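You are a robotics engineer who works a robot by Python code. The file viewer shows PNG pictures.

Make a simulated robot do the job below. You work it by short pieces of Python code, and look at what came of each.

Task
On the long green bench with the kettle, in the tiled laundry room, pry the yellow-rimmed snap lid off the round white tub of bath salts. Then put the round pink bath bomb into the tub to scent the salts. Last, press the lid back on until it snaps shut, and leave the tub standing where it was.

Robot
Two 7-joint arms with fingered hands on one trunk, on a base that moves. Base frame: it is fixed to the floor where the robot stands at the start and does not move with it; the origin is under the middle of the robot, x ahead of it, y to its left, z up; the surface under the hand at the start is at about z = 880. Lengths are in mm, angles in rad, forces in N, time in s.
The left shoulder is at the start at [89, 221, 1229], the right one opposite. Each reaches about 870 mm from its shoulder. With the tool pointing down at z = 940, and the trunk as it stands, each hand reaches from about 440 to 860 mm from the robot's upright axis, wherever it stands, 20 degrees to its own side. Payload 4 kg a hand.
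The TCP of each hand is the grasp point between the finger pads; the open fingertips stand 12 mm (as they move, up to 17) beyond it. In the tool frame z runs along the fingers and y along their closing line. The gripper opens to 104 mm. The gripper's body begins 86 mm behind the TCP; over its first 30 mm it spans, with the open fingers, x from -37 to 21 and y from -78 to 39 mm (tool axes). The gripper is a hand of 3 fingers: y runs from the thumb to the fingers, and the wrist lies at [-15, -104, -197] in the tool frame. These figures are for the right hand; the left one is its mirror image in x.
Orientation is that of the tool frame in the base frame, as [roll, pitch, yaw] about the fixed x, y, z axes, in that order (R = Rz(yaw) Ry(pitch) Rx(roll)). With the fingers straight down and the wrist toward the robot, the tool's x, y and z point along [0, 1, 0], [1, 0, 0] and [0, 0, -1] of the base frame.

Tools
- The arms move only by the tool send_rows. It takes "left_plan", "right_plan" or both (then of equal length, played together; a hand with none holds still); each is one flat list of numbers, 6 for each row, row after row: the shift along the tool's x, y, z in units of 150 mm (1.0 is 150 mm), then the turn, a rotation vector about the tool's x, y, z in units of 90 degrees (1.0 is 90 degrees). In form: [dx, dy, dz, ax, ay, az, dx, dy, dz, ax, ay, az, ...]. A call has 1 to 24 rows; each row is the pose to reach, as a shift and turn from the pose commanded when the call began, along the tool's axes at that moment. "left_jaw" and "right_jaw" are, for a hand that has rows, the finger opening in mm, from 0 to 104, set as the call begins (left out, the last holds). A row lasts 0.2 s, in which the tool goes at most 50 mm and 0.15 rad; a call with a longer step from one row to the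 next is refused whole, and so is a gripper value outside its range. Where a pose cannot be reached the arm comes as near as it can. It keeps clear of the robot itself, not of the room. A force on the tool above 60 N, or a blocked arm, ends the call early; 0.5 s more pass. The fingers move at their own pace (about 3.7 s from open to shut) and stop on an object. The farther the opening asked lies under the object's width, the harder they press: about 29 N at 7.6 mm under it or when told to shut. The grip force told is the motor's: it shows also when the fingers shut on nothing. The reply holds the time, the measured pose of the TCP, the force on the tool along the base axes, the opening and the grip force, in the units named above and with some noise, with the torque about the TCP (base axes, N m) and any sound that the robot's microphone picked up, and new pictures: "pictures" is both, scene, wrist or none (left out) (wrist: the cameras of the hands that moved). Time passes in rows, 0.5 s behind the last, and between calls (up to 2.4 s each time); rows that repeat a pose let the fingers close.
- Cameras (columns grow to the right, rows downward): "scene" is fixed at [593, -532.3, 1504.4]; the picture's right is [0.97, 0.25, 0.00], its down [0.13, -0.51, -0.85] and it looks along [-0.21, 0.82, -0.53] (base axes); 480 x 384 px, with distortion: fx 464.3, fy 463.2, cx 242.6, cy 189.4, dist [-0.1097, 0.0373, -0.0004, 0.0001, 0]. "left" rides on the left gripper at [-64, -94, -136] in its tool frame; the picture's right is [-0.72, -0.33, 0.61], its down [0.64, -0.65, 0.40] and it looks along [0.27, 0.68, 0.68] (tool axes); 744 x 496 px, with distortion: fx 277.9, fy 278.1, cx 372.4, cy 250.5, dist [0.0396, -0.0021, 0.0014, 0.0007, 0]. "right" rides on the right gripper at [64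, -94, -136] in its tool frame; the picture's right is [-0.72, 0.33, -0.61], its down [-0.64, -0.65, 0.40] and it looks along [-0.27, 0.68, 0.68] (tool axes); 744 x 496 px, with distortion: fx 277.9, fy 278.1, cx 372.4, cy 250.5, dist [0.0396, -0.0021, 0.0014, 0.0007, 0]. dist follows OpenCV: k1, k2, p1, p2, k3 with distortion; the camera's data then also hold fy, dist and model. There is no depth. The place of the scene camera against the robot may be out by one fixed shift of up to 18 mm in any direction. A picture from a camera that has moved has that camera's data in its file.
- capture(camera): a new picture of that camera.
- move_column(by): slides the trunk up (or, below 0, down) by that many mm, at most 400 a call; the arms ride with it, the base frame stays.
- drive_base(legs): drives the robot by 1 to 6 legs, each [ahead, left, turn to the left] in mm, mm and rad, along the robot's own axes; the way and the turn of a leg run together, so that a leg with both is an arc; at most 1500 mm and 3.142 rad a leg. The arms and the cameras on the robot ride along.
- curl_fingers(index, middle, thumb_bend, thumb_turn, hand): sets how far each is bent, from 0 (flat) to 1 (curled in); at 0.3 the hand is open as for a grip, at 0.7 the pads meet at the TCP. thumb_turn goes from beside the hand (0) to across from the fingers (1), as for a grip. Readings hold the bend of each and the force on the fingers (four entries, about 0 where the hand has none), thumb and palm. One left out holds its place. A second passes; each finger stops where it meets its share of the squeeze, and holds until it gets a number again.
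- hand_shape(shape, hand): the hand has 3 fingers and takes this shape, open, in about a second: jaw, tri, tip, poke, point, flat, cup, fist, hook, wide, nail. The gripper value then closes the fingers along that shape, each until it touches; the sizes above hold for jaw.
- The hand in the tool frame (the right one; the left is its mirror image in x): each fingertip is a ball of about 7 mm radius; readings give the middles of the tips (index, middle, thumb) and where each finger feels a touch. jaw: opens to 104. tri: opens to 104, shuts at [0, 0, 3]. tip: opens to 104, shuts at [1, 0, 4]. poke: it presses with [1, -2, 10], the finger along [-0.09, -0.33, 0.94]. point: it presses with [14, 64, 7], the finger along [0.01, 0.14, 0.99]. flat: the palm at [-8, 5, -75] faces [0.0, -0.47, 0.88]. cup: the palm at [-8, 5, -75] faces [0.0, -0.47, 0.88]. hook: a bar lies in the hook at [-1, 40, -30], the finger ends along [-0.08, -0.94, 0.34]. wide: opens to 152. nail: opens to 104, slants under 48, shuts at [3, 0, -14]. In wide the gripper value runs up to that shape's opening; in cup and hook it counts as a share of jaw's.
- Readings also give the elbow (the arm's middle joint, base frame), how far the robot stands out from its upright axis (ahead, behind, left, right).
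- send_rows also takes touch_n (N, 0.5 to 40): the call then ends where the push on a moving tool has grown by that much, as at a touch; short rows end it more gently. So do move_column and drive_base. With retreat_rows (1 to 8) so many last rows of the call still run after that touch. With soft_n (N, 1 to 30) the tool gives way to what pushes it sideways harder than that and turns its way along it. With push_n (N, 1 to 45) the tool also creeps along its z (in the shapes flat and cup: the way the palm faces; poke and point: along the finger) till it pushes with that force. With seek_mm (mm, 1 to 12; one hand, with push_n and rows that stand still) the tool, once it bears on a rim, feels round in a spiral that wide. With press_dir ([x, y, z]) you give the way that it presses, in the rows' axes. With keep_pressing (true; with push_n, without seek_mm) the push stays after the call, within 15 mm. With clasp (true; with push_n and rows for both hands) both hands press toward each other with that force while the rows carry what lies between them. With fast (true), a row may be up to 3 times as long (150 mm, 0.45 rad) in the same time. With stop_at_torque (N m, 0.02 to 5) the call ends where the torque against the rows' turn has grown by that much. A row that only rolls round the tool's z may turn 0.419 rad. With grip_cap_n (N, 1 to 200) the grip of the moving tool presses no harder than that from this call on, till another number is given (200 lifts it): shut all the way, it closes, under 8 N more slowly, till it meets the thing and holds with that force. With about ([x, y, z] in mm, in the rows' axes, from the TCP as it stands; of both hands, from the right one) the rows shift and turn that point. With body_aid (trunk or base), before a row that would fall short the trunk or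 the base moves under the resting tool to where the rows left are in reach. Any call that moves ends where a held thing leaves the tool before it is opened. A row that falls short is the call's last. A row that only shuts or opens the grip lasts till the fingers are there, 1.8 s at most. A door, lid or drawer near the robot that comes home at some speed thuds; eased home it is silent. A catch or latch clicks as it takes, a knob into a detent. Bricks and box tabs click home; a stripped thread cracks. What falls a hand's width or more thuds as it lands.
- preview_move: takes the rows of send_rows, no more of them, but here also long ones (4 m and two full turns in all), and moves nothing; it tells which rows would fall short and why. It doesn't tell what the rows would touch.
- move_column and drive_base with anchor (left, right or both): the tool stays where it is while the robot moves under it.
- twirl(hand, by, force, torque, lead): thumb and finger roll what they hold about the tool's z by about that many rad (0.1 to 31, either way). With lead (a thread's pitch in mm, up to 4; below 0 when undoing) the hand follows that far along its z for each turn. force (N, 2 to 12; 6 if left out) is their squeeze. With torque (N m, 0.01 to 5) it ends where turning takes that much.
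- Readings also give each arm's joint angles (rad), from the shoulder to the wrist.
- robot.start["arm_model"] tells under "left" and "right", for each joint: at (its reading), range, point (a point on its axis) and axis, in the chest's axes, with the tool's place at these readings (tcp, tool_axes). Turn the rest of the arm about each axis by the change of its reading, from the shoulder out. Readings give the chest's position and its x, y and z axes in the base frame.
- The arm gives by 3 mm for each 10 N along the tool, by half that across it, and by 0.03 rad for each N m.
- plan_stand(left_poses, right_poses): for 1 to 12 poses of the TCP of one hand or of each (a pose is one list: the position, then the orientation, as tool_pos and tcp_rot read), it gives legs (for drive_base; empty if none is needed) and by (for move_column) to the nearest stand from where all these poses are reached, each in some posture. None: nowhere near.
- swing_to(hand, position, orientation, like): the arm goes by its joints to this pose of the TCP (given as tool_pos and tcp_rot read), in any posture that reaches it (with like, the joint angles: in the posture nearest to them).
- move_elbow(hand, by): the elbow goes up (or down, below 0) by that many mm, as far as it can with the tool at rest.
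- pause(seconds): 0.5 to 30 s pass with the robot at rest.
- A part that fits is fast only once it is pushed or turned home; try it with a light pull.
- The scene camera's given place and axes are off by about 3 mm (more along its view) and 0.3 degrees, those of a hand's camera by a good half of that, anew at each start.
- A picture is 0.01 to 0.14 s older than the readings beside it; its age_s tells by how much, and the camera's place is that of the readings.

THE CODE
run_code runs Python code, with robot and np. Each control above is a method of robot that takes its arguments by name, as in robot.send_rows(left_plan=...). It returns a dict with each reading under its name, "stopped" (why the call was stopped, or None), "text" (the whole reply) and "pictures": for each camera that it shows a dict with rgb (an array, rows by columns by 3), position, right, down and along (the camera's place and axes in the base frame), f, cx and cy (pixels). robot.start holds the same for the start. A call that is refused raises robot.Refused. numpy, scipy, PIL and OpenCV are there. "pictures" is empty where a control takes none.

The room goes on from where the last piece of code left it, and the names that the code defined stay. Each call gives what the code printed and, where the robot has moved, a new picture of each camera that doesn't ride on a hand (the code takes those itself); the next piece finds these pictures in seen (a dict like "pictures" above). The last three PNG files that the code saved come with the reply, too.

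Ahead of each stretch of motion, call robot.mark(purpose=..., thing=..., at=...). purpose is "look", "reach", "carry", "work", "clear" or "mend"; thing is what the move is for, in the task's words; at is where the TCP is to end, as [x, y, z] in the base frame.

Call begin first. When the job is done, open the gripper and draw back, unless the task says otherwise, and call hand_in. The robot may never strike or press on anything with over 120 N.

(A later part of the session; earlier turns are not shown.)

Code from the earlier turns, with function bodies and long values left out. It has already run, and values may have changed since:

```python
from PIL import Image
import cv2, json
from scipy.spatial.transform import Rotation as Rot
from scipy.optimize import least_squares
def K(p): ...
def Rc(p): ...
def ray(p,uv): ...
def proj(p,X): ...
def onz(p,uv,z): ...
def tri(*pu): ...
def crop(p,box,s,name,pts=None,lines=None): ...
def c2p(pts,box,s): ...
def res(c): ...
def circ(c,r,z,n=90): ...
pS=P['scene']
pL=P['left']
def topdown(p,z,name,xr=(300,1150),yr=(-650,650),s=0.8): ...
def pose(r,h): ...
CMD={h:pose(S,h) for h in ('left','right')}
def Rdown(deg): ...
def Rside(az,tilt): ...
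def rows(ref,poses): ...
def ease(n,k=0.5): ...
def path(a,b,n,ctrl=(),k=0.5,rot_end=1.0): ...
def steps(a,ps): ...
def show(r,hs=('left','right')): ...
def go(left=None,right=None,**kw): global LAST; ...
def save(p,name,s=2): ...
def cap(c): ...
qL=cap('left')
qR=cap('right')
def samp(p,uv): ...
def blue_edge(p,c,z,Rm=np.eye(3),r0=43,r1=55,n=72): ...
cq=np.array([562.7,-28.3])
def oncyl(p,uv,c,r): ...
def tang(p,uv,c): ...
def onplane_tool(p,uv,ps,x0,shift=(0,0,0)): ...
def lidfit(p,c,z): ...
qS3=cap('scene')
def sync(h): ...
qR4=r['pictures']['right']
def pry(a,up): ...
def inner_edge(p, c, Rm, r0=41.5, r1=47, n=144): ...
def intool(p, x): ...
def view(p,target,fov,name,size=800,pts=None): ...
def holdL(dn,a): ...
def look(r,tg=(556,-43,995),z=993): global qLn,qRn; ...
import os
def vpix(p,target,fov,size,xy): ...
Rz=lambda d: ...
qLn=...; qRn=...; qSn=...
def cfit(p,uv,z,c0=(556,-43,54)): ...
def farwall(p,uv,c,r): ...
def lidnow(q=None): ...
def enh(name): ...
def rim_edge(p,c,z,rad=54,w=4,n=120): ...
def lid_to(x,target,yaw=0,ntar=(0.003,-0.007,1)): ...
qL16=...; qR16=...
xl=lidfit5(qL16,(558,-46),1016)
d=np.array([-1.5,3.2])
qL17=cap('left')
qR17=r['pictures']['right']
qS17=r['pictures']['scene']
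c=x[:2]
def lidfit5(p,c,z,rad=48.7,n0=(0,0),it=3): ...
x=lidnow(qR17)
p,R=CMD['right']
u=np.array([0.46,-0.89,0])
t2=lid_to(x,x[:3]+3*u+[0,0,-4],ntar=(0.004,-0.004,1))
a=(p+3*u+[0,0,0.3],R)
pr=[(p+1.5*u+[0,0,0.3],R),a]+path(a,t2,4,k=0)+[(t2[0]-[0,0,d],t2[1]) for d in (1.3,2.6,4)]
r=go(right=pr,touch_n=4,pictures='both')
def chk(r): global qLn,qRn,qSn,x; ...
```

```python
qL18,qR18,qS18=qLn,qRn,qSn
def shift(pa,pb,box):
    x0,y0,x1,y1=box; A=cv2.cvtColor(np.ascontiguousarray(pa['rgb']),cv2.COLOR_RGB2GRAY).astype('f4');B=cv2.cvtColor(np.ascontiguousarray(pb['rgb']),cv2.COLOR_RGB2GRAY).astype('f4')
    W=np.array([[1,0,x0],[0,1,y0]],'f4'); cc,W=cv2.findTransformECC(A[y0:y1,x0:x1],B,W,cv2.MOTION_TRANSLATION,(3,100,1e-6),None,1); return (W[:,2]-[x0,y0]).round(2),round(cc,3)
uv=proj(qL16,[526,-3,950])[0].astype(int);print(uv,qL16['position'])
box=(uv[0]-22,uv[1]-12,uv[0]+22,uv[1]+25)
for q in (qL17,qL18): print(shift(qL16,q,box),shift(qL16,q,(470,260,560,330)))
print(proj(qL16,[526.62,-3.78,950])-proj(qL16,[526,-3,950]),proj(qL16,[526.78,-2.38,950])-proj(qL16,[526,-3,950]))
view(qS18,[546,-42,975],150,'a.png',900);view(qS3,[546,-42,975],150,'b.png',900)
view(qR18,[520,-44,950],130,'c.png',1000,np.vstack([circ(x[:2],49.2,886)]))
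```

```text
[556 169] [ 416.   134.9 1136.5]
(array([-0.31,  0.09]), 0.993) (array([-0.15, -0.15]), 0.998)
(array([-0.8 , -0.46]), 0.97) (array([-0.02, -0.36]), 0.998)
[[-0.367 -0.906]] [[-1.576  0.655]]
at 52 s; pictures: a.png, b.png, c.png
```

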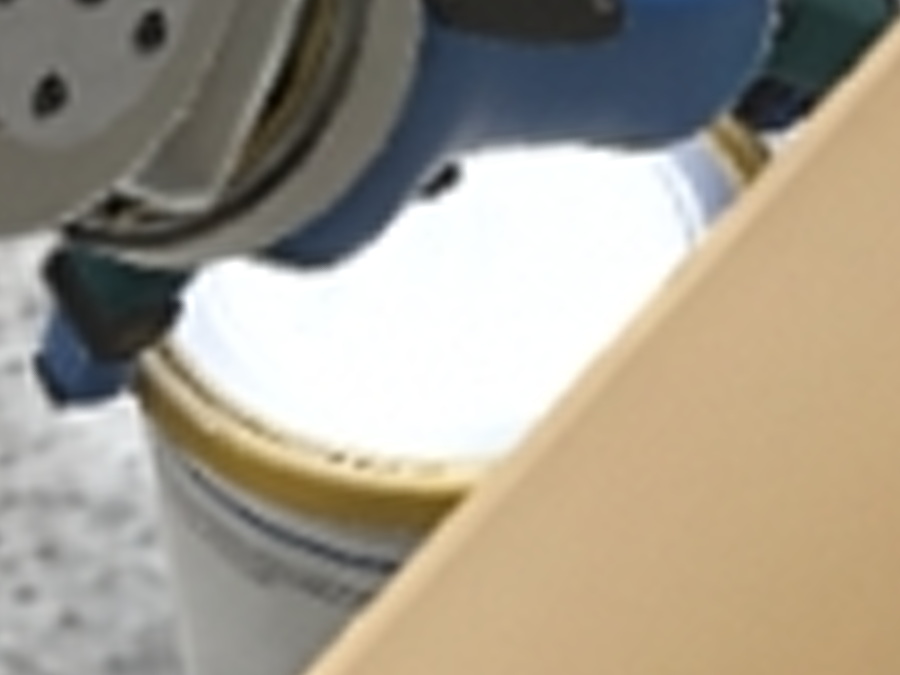

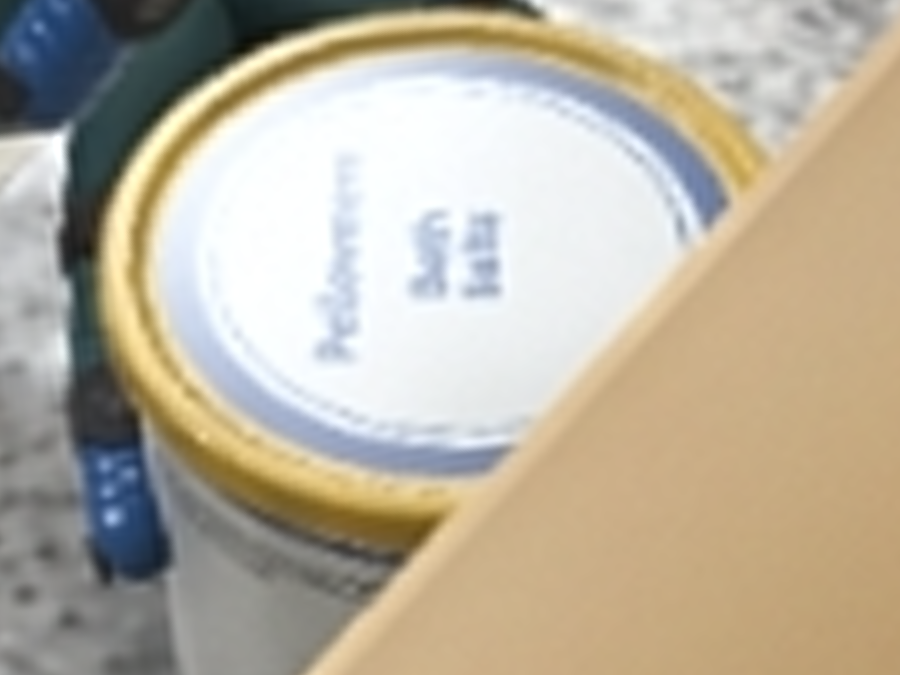

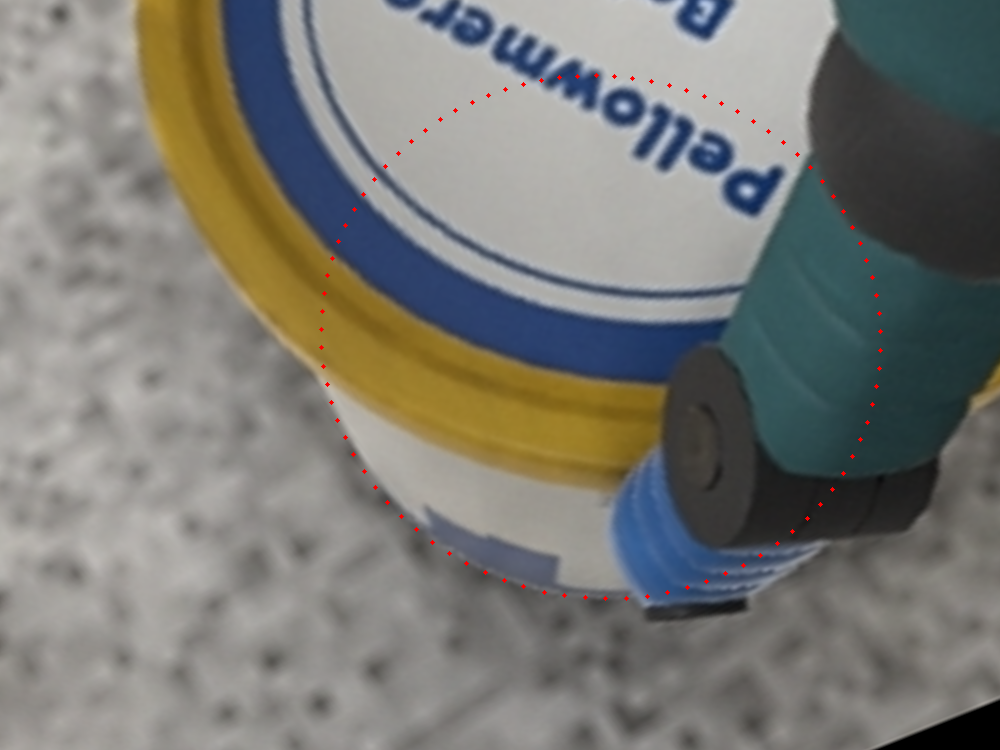

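```python
tg=[556,-46,970]
for c in ((560.15,-46.4),(558.5,-44.3),(557.5,-43.)):
    c=np.array(c); print(c,'lid',[tang(qL18,vpix(qL18,tg,200,1000,xy),c) for xy in ((178,305),(180,335),(786,345))],'tub',[tang(qL18,vpix(qL18,tg,200,1000,xy),c) for xy in ((224,440),(256,600),(744,440),(711,600))])
# base edge in the right camera, in the lid-centred frame
def base_view(p,x,name):
    c=x[:2]; topdown(p,886,name,(int(c[0])-70,int(c[0])+10),(int(c[1])-60,int(c[1])+70),7)
    im=np.array(Image.open(name))
    for X in circ(c,49.2,886,120): cv2.circle(im,(int(round((int(c[1])+70-X[1])*7)),int(round((int(c[0])+10-X[0])*7))),1,(255,0,0),-1)
    os.remove(name); return im[:555,:905]
x1=lidfit5(qR,(560,-30),992.8)[0];x4=lidfit5(qR4,(558,-43),992)[0];x16=np.array([558.15,-47.1,1017])
Image.fromarray(np.vstack([np.hstack([base_view(qR,x1,'t.png'),base_view(qR4,x4,'t.png')]),np.hstack([base_view(qR18,x,'t.png'),base_view(qR16,x16,'t.png')])])).save('m.png')
```

```text
[560.15 -46.4 ] lid [(57.8, 994.7), (58.3, 988.3), (58.3, 985.0)] tub [(53.2, 961.4), (51.3, 916.3), (52.9, 960.2), (50.3, 914.5)]
[558.5 -44.3] lid [(57.1, 996.4), (57.6, 990.0), (57.7, 986.7)] tub [(52.5, 963.4), (50.7, 918.8), (52.3, 962.2), (49.7, 917.1)]
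[557.5 -43. ] lid [(56.7, 997.4), (57.2, 991.0), (57.3, 987.8)] tub [(52.1, 964.6), (50.4, 920.4), (51.9, 963.5), (49.4, 918.6)]
at 52 s; pictures: m.png
```

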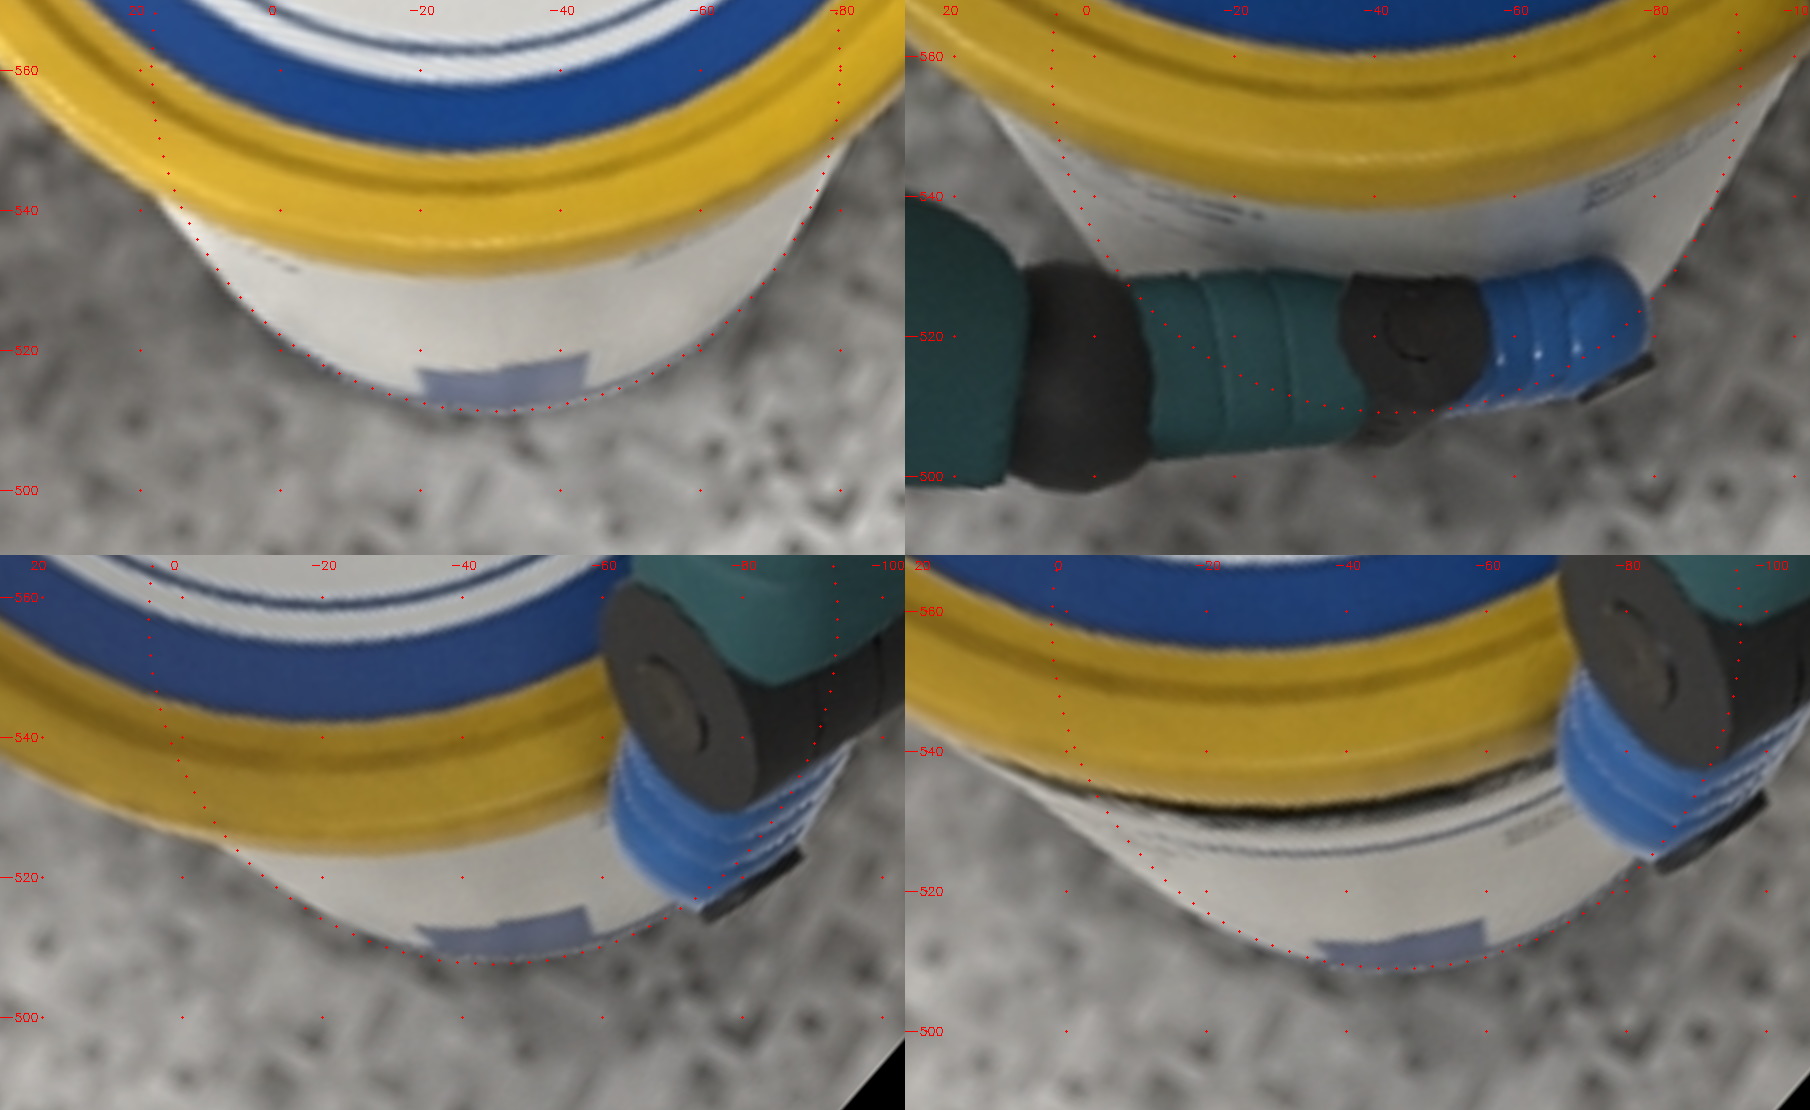

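```python
sync('right'); p,R=CMD['right']
u=np.array([0.62,-0.78,0])
pr=[(p+1.5*u+[0,0,0.6],R),(p+3*u+[0,0,0.6],R)]+[(p+3*u-[0,0,d],R) for d in (1,2.5,4,5.5,7)]
r=go(right=pr,touch_n=6)
chk(r)
print(shift(qL16,qLn,box),shift(qL16,qLn,(470,260,560,330)))
```

```text
t 54.1 stopped None
  left [540.0, 148.5, 1011.5] [3.038, -0.009, 1.134] F [0.7, -0.9, -0.2] T [0.03, 0.03, 0.01] w 56.6 g 0.0
     tips [[-6.2, 34.7, 5.0], [11.5, 34.8, 4.6], [-0.5, -37.2, 3.1]] ff [0.1, 0.1, 0.1, 0.1, 0.0, 0.1] q [0.672, 1.03, -0.567, 2.183, 0.885, -1.267, 0.632] elb [259.0, 469.3, 1110.0]
  right [560.9, -44.0, 989.3] [3.106, -0.325, 2.098] F [-1.4, -0.3, 5.0] T [0.03, -0.1, 0.0] w 109.7 g 9.2
     tips [[6.9, 61.6, 2.0], [-9.8, 61.6, 2.8], [1.1, -64.2, -1.0]] ff [6.0, 6.4, 0.1, 0.1, 12.7, 0.0] q [0.953, 0.944, -0.911, 1.901, -1.944, 0.948, -2.463] elb [315.4, -430.1, 1140.2]
   right_touch [[6.1, 56.9, 2.3], [-10.2, 57.1, 3.1], [1.1, -59.7, -2.9]]
   right joints allow a turn about the tool's z of [6.283, -0.175]
lid (array([557.846, -47.988, 993.233,   0.001,  -0.005]), 83, 0.04) (array([ 0.2, -1.8, -4.1]), array([ 0.318,  0.029, -0.948]))
left lid (array([560.709, -49.468, 991.688,   0.   ,   0.002]), 144, 0.04)
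(array([-1.91, -1.67]), 0.971) (array([-0.37, -0.3 ]), 0.996)
at 54 s; pictures: scene, a.png, b.png, c.png
```

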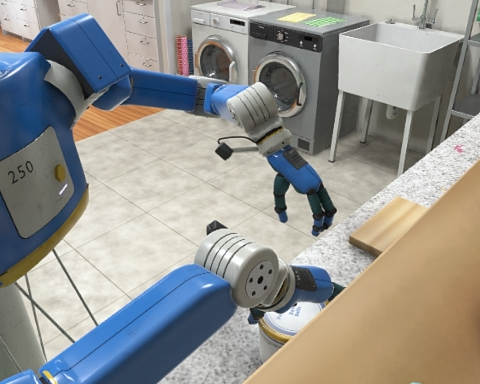

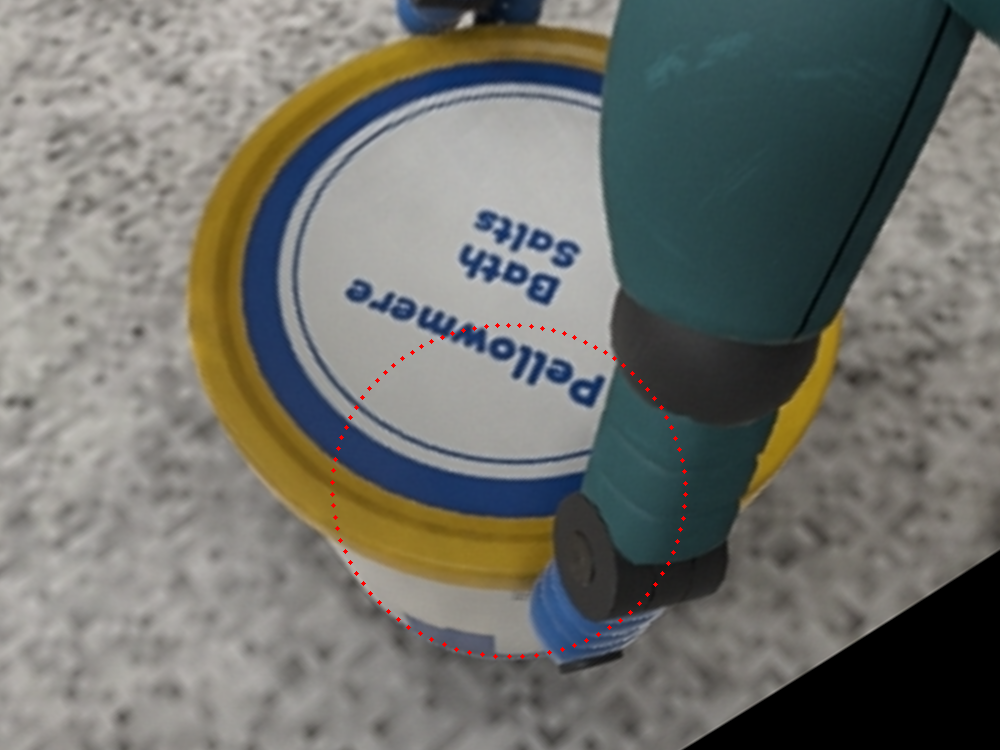

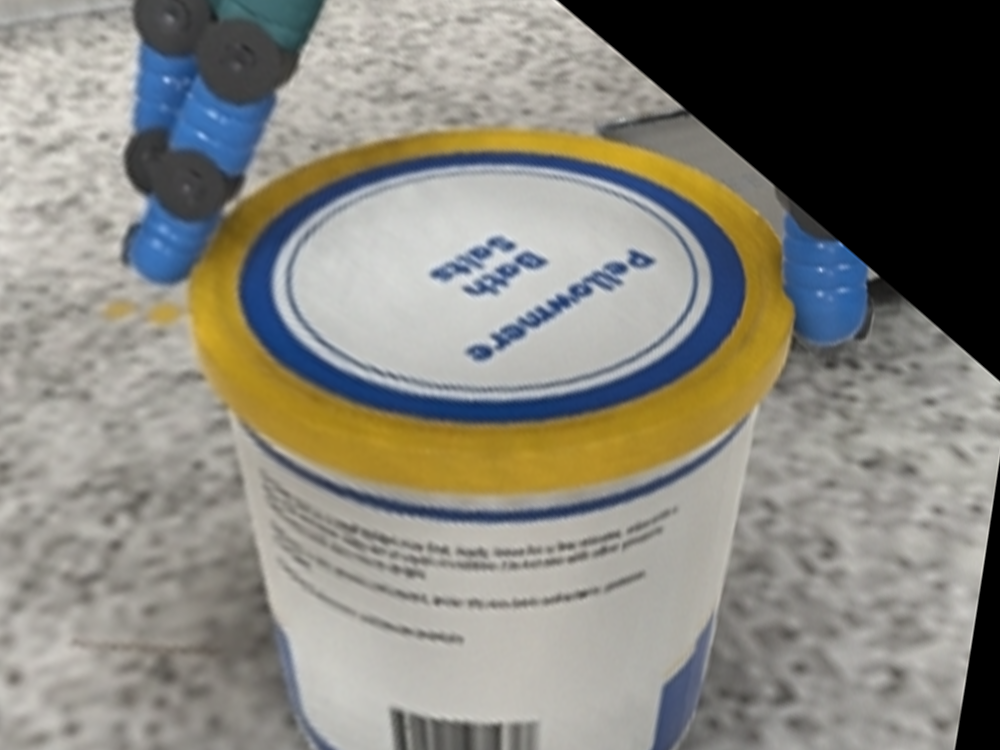

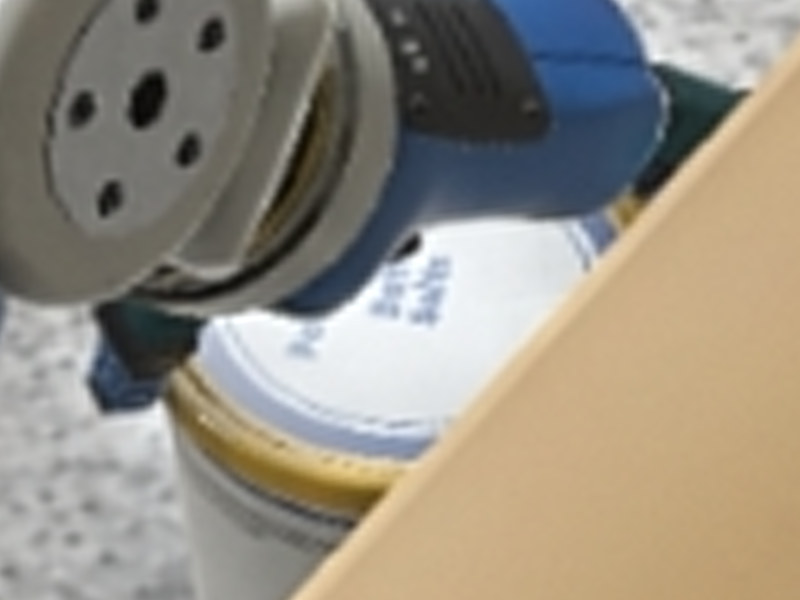

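```python
sync('right'); p,R=CMD['right']
pr=[(p+np.array([-0.1*d,0.05*d,-d]),R) for d in (0.3,1,2.5,4,5.5,7,8.5,9.5)]
r=go(right=pr,grip_cap_n=30,touch_n=32)
chk(r)
```

```text
t 56.9 stopped None
  left [539.4, 148.7, 1012.2] [3.036, -0.009, 1.134] F [0.8, -0.8, -0.2] T [0.01, 0.02, -0.02] w 56.6 g 0.1
     tips [[-6.2, 34.7, 5.0], [11.5, 34.8, 4.6], [-0.5, -37.2, 3.1]] ff [0.1, 0.0, 0.0, 0.1, 0.0, 0.0] q [0.672, 1.028, -0.569, 2.18, 0.883, -1.265, 0.63] elb [259.0, 469.3, 1110.0]
  right [560.0, -45.5, 990.4] [3.108, -0.33, 2.099] F [-1.2, -4.0, 20.7] T [-0.09, 0.33, 0.28] w 98.4 g 29.4
     tips [[6.4, 60.6, 1.9], [-9.6, 61.4, 4.5], [4.1, -64.1, -0.7]] ff [22.4, 13.1, 0.0, 0.0, 39.1, 0.0] q [0.953, 0.941, -0.913, 1.89, -1.936, 0.944, -2.473] elb [317.2, -430.7, 1142.2]
   right_touch [[6.9, 58.0, 3.2], [-10.5, 57.2, 3.3], [2.5, -58.0, -2.7]]
   right joints allow a turn about the tool's z of [5.934, -0.175]
   heard snap
lid (array([558.526, -48.339, 991.9  ,  -0.004,  -0.006]), 82, 0.03) (array([ 0.8, -0.8, -2.9]), array([ 0.323,  0.026, -0.946]))
left lid (array([560.589, -48.035, 988.702,  -0.003,  -0.   ]), 144, 0.04)
at 57 s; pictures: scene, a.png, b.png, c.png
```

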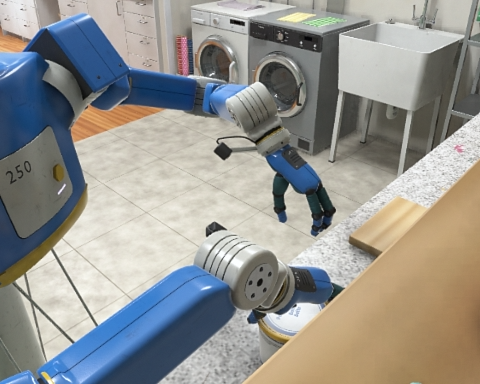

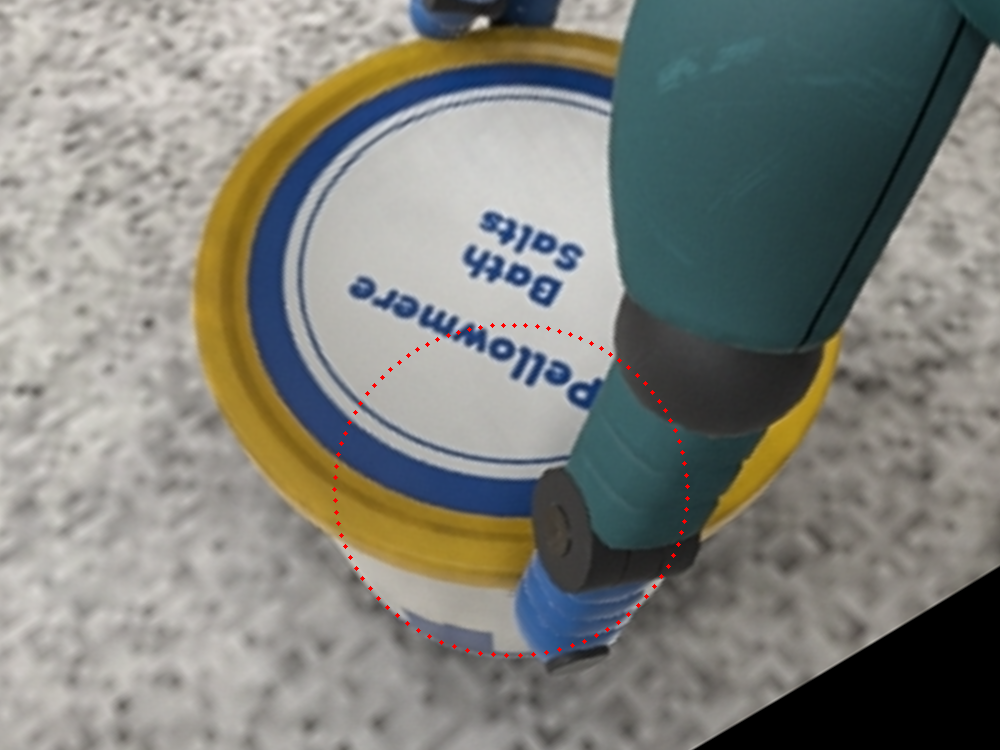

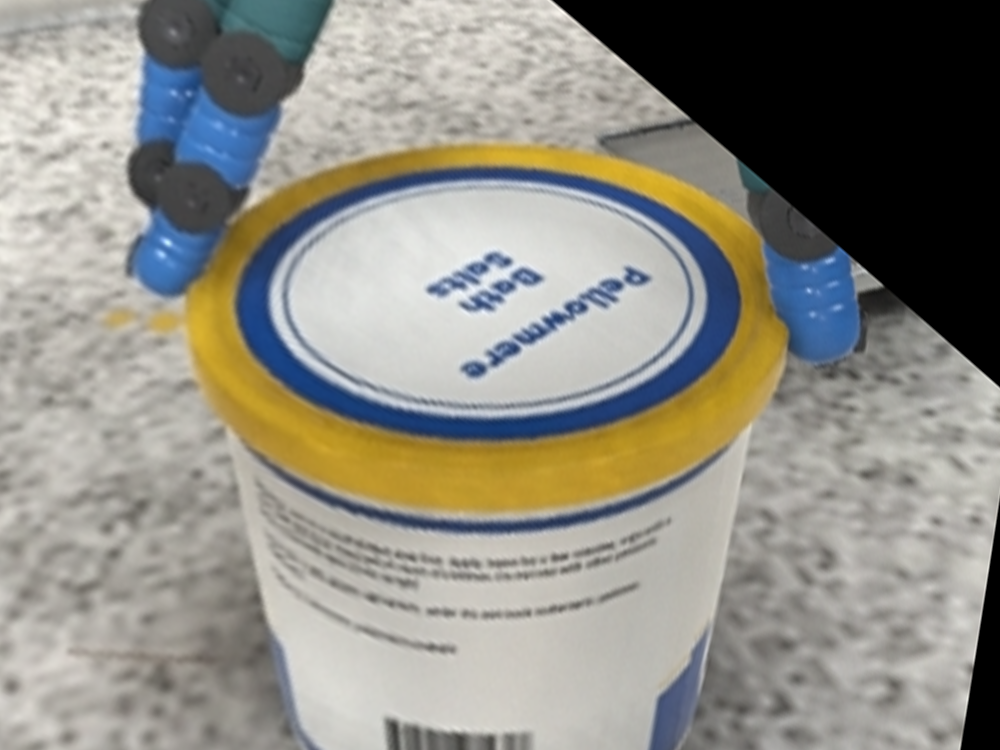

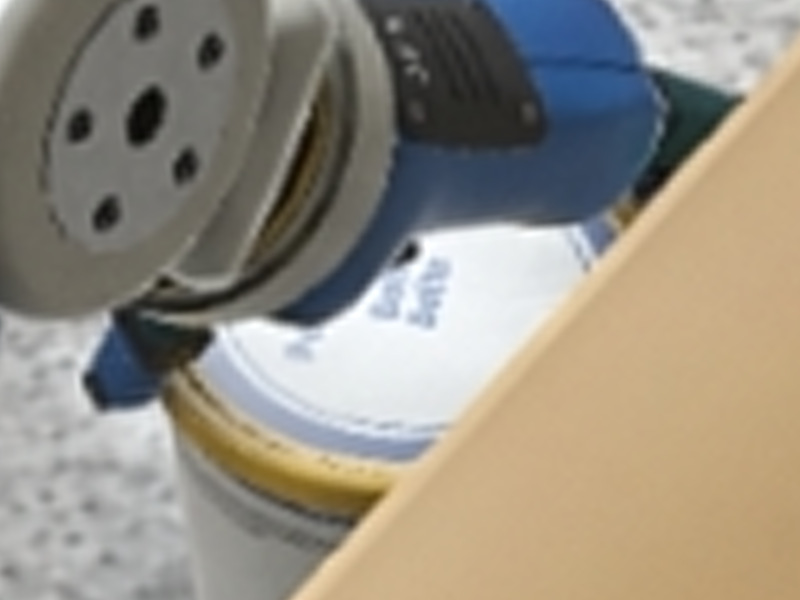

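```python
qL19=qLn
p,R=CMD['right']
robot.mark(purpose='work',thing='check the snapped lid with a light pull',at=[560,-44,995])
pr=[(p+np.array([0,0,d]),R) for d in (3.5,7,10,12.5,15)]
r=go(right=pr,grip_cap_n=16)
chk(r)
print(shift(qL19,qLn,box),shift(qL19,qLn,(470,260,560,330)))
```

```text
t 58.5 stopped None
  left [540.4, 148.4, 1011.8] [3.038, -0.009, 1.134] F [0.2, 0.6, 0.0] T [0.03, 0.02, 0.0] w 56.6 g 0.1
     tips [[-6.2, 34.7, 5.0], [11.5, 34.8, 4.6], [-0.5, -37.2, 3.1]] ff [0.0, 0.0, 0.0, 0.0, 0.1, 0.0] q [0.674, 1.03, -0.567, 2.182, 0.885, -1.267, 0.632] elb [259.0, 469.3, 1110.0]
  right [559.8, -45.5, 992.7] [3.109, -0.329, 2.097] F [-0.4, -0.9, 2.8] T [0.15, -0.07, -0.02] w 97.3 g 16.2
     tips [[7.0, 59.7, 2.4], [-11.5, 60.9, 4.3], [3.6, -61.7, 1.5]] ff [14.5, 9.5, 0.0, 0.0, 25.1, 0.0] q [0.956, 0.948, -0.909, 1.908, -1.939, 0.953, -2.457] elb [317.3, -432.2, 1141.9]
   right_touch [[5.9, 58.2, 5.5], [-11.7, 58.2, 2.8], [2.8, -58.7, -0.5]]
   right joints allow a turn about the tool's z of [6.283, -0.175]
lid (array([557.993, -44.969, 993.133,   0.005,   0.005]), 82, 0.02) (array([-0.2,  0.1, -0.4]), array([ 0.328,  0.043, -0.944]))
left lid (array([560.641, -47.736, 991.2  ,   0.002,   0.01 ]), 144, 0.04)
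(array([1.68, 0.18]), 0.984) (array([1.86, 0.27]), 0.989)
at 59 s; pictures: scene, a.png, b.png, c.png
```

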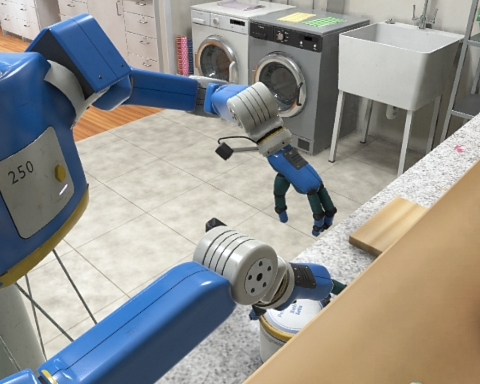

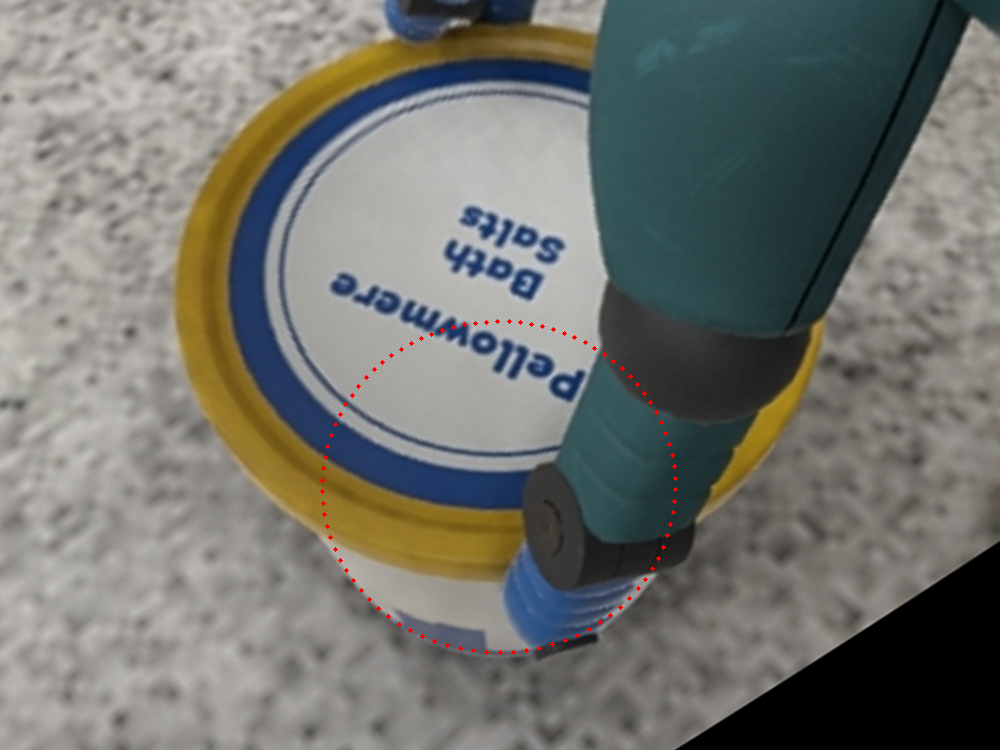

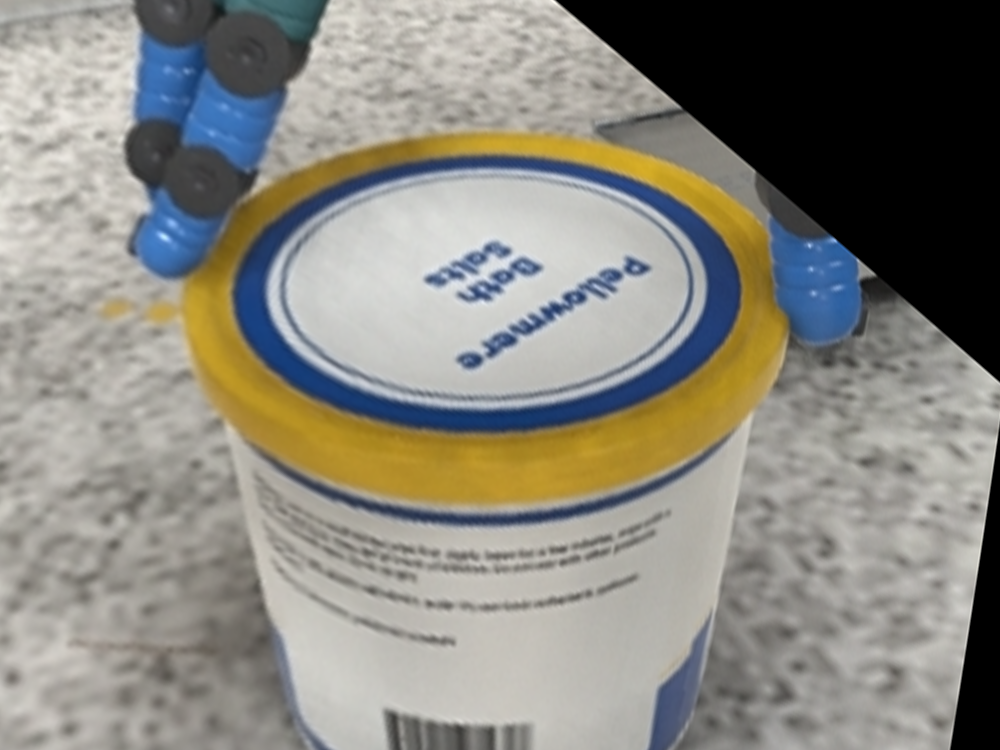

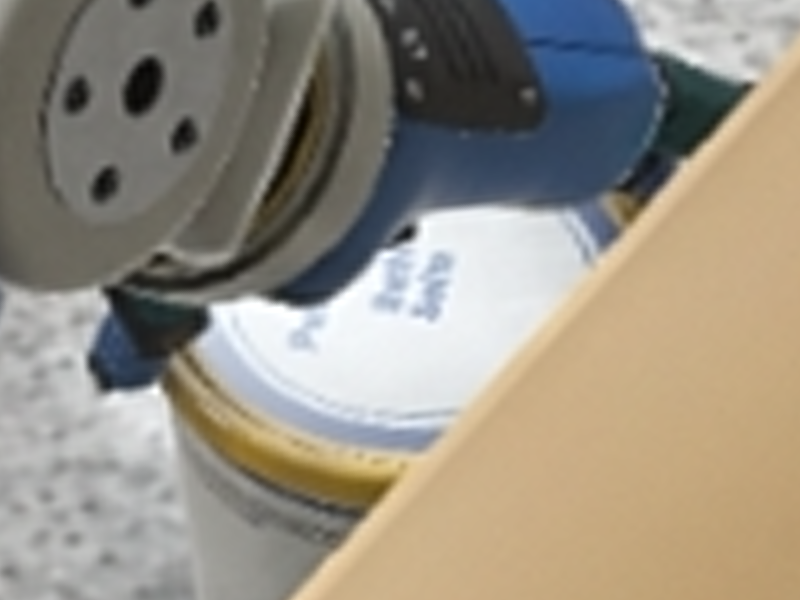

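```python
qL20,qR20,qS20=qLn,qRn,qSn
def avg(c,n=8):
    ps=[cap(c) for _ in range(n)]; p=dict(ps[0]); p['rgb']=np.mean([q['rgb'] for q in ps],0).round().astype('u1'); return p
qS20=avg('scene')
def unwrap(p,c,r,a0,a1,z0=965,z1=1000,s=10):
    A,Z=np.meshgrid(np.radians(np.linspace(a0,a1,700)),np.arange(z1,z0,-1/s)); X=np.c_[c[0]+r*np.cos(A.ravel()),c[1]+r*np.sin(A.ravel()),Z.ravel()]
    uv=proj(p,X).reshape(*A.shape,2).astype('f4'); return cv2.remap(np.ascontiguousarray(p['rgb']),uv[...,0],uv[...,1],cv2.INTER_CUBIC)
cs=lidfit(qS20,(548,-44),992.8);print(cs,lidfit(pS,(549,-28),992.8))
ims=[unwrap(p,c,53.3,-150,-85) for p,c in ((pS,(550,-27.8)),(qS3,(545.9,-40)),(qS20,cs[0][:2]))]
Image.fromarray(np.vstack(ims)).save('a.png')
# stripe height below the label: shut state (first side view) and now
print('shut',[oncyl(qL,u,cq,53.3)[2].round(1) for u in c2p([(385,340),(470,450),(570,555),(690,650),(780,698)],(360,225),5)],'label 992.8', lidfit5(qL,cq,992.8))
print('now',[oncyl(qL20,vpix(qL20,[556,-46,970],200,1000,xy),np.array([560.3,-47.4]),53.3)[2].round(1) for xy in ((300,480),(400,511),(490,519),(590,506),(680,471))],'skirt',[oncyl(qL20,vpix(qL20,[556,-46,970],200,1000,xy),np.array([560.3,-47.4]),57.6)[2].round(1) for xy in ((400,497),(490,504),(590,493))])
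xl=lidfit5(pL,(563,-31),992)[0];print(xl)
view(pL,[563,-31,970],200,'b.png',1000)
```

```text
Traceback (most recent call last):
  File "code52", line 9, in <module>
    cs=lidfit(qS20,(548,-44),992.8);print(cs,lidfit(pS,(549,-28),992.8))
  File "code13", line 11, in lidfit
    s=least_squares(lambda c:np.linalg.norm(X-c[:2],axis=1)-c[2],[c[0],c[1],48.7],loss='soft_l1',f_scale=.3); return s.x.round(1),len(b),round(float(s.fun.std()),2)
  File "code13", line 11, in <lambda>
    s=least_squares(lambda c:np.linalg.norm(X-c[:2],axis=1)-c[2],[c[0],c[1],48.7],loss='soft_l1',f_scale=.3); return s.x.round(1),len(b),round(float(s.fun.std()),2)
                                            ~^~~~~~
ValueError: operands could not be broadcast together with shapes (0,) (2,)
at 62 s; pictures: none, as the robot has not moved
```

```python
print('shut',[oncyl(qL,u,cq,53.3)[2].round(1) for u in c2p([(385,340),(470,450),(570,555),(690,650),(780,698)],(360,225),5)],'label 992.8')
print('now',[oncyl(qL20,vpix(qL20,[556,-46,970],200,1000,xy),np.array([560.3,-47.4]),53.3)[2].round(1) for xy in ((300,480),(400,511),(490,519),(590,506),(680,471))],'skirt',[oncyl(qL20,vpix(qL20,[556,-46,970],200,1000,xy),np.array([560.3,-47.4]),57.6)[2].round(1) for xy in ((400,497),(490,504),(590,493))])
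chk(None)
```

```text
shut [np.float64(979.2), np.float64(979.3), np.float64(978.9), np.float64(978.5), np.float64(978.4)] label 992.8
now [np.float64(975.3), np.float64(976.2), np.float64(976.2), np.float64(976.4), np.float64(976.3)] skirt [np.float64(983.4), np.float64(983.4), np.float64(983.4)]
lid (array([562.176, -43.389, 993.841,   0.035,   0.019]), 71, 0.03) (array([-2.6,  4.2,  4.3]), array([ 0.321,  0.092, -0.943]))
left lid (array([564.755, -44.354, 991.261,   0.039,   0.027]), 124, 0.04)
at 64 s; pictures: a.png, b.png, c.png
```

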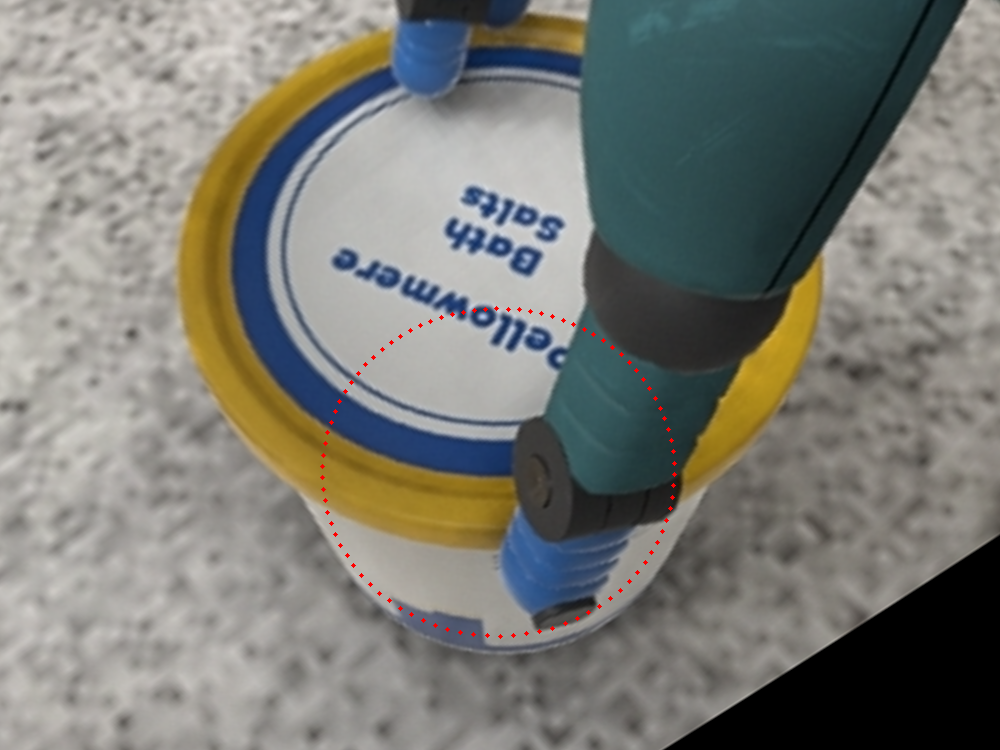

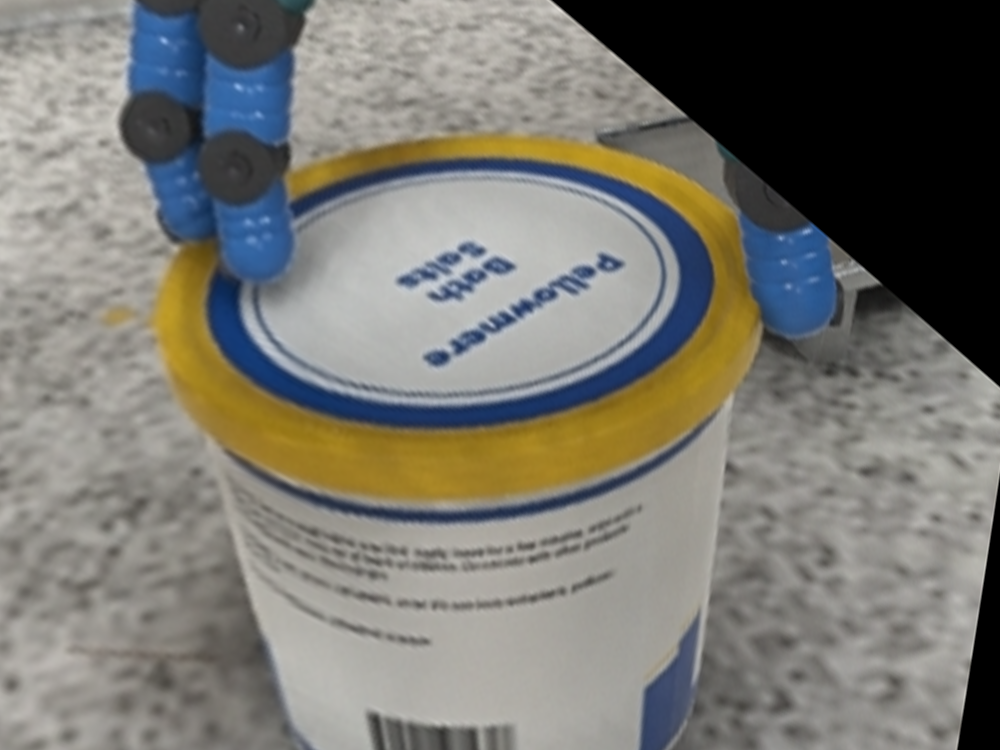

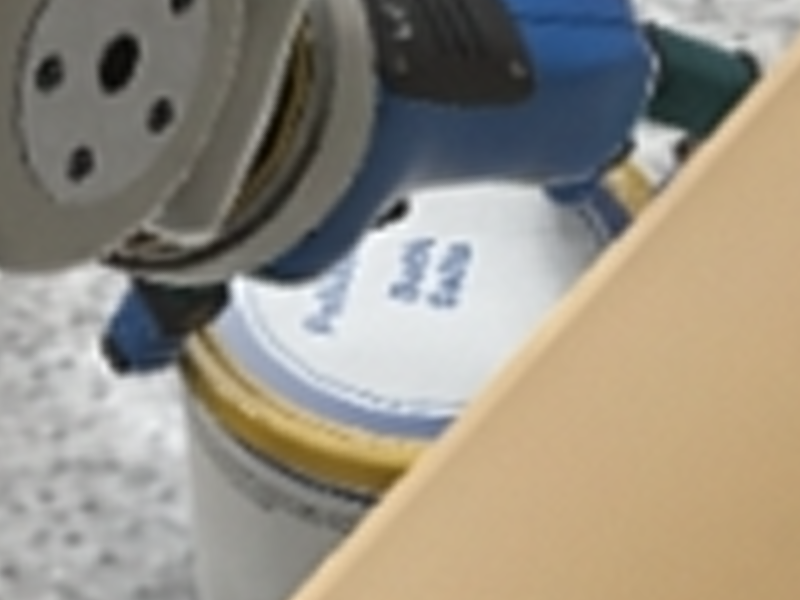

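```python
robot.mark(purpose='mend',thing='yellow-rimmed snap lid, new grip on the rim for the pull check',at=[560,-45,985])
sync('right'); p,R=CMD['right']
RG2=Rdown(30)@Rot.from_rotvec([np.radians(1),0,0]).as_matrix()
a=(p+[0,0,6],R)
pr=[(p+[0,0,4],R),a]+path(a,(p+[0,0,6],RG2),6,k=0.6)
r=go(right=pr,right_jaw=134)
chk(r)
```

```text
t 66.4 stopped None
  left [539.5, 149.2, 1010.5] [3.038, -0.008, 1.133] F [0.3, -0.1, 0.0] T [0.0, 0.04, 0.02] w 56.6 g 0.0
     tips [[-6.2, 34.7, 5.0], [11.5, 34.8, 4.6], [-0.5, -37.2, 3.1]] ff [0.0, 0.0, 0.0, 0.0, 0.0, 0.0] q [0.672, 1.03, -0.567, 2.183, 0.885, -1.267, 0.632] elb [259.0, 469.3, 1110.0]
  right [557.9, -45.2, 996.9] [-3.12, 0.001, 2.093] F [0.2, -0.5, -0.5] T [0.01, 0.03, 0.01] w 136.7 g 0.0
     tips [[6.4, 74.4, -6.4], [-11.1, 74.1, -5.7], [0.1, -75.4, -7.2]] ff [0.1, 0.0, 0.0, 0.0, 0.1, 0.0] q [1.124, 0.885, -1.031, 1.967, -2.161, 1.213, -2.351] elb [348.7, -403.1, 1171.2]
   right joints allow a turn about the tool's z of [6.109, -0.349]
lid (array([558.702, -43.002, 992.291,   0.003,  -0.003]), 98, 0.02) (array([2.6, 1.6, 4.1]), array([-0.005, -0.022, -1.   ]))
left lid (array([562.55 , -45.527, 989.131,  -0.001,   0.003]), 144, 0.04)
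at 67 s; pictures: scene, a.png, b.png, c.png
```

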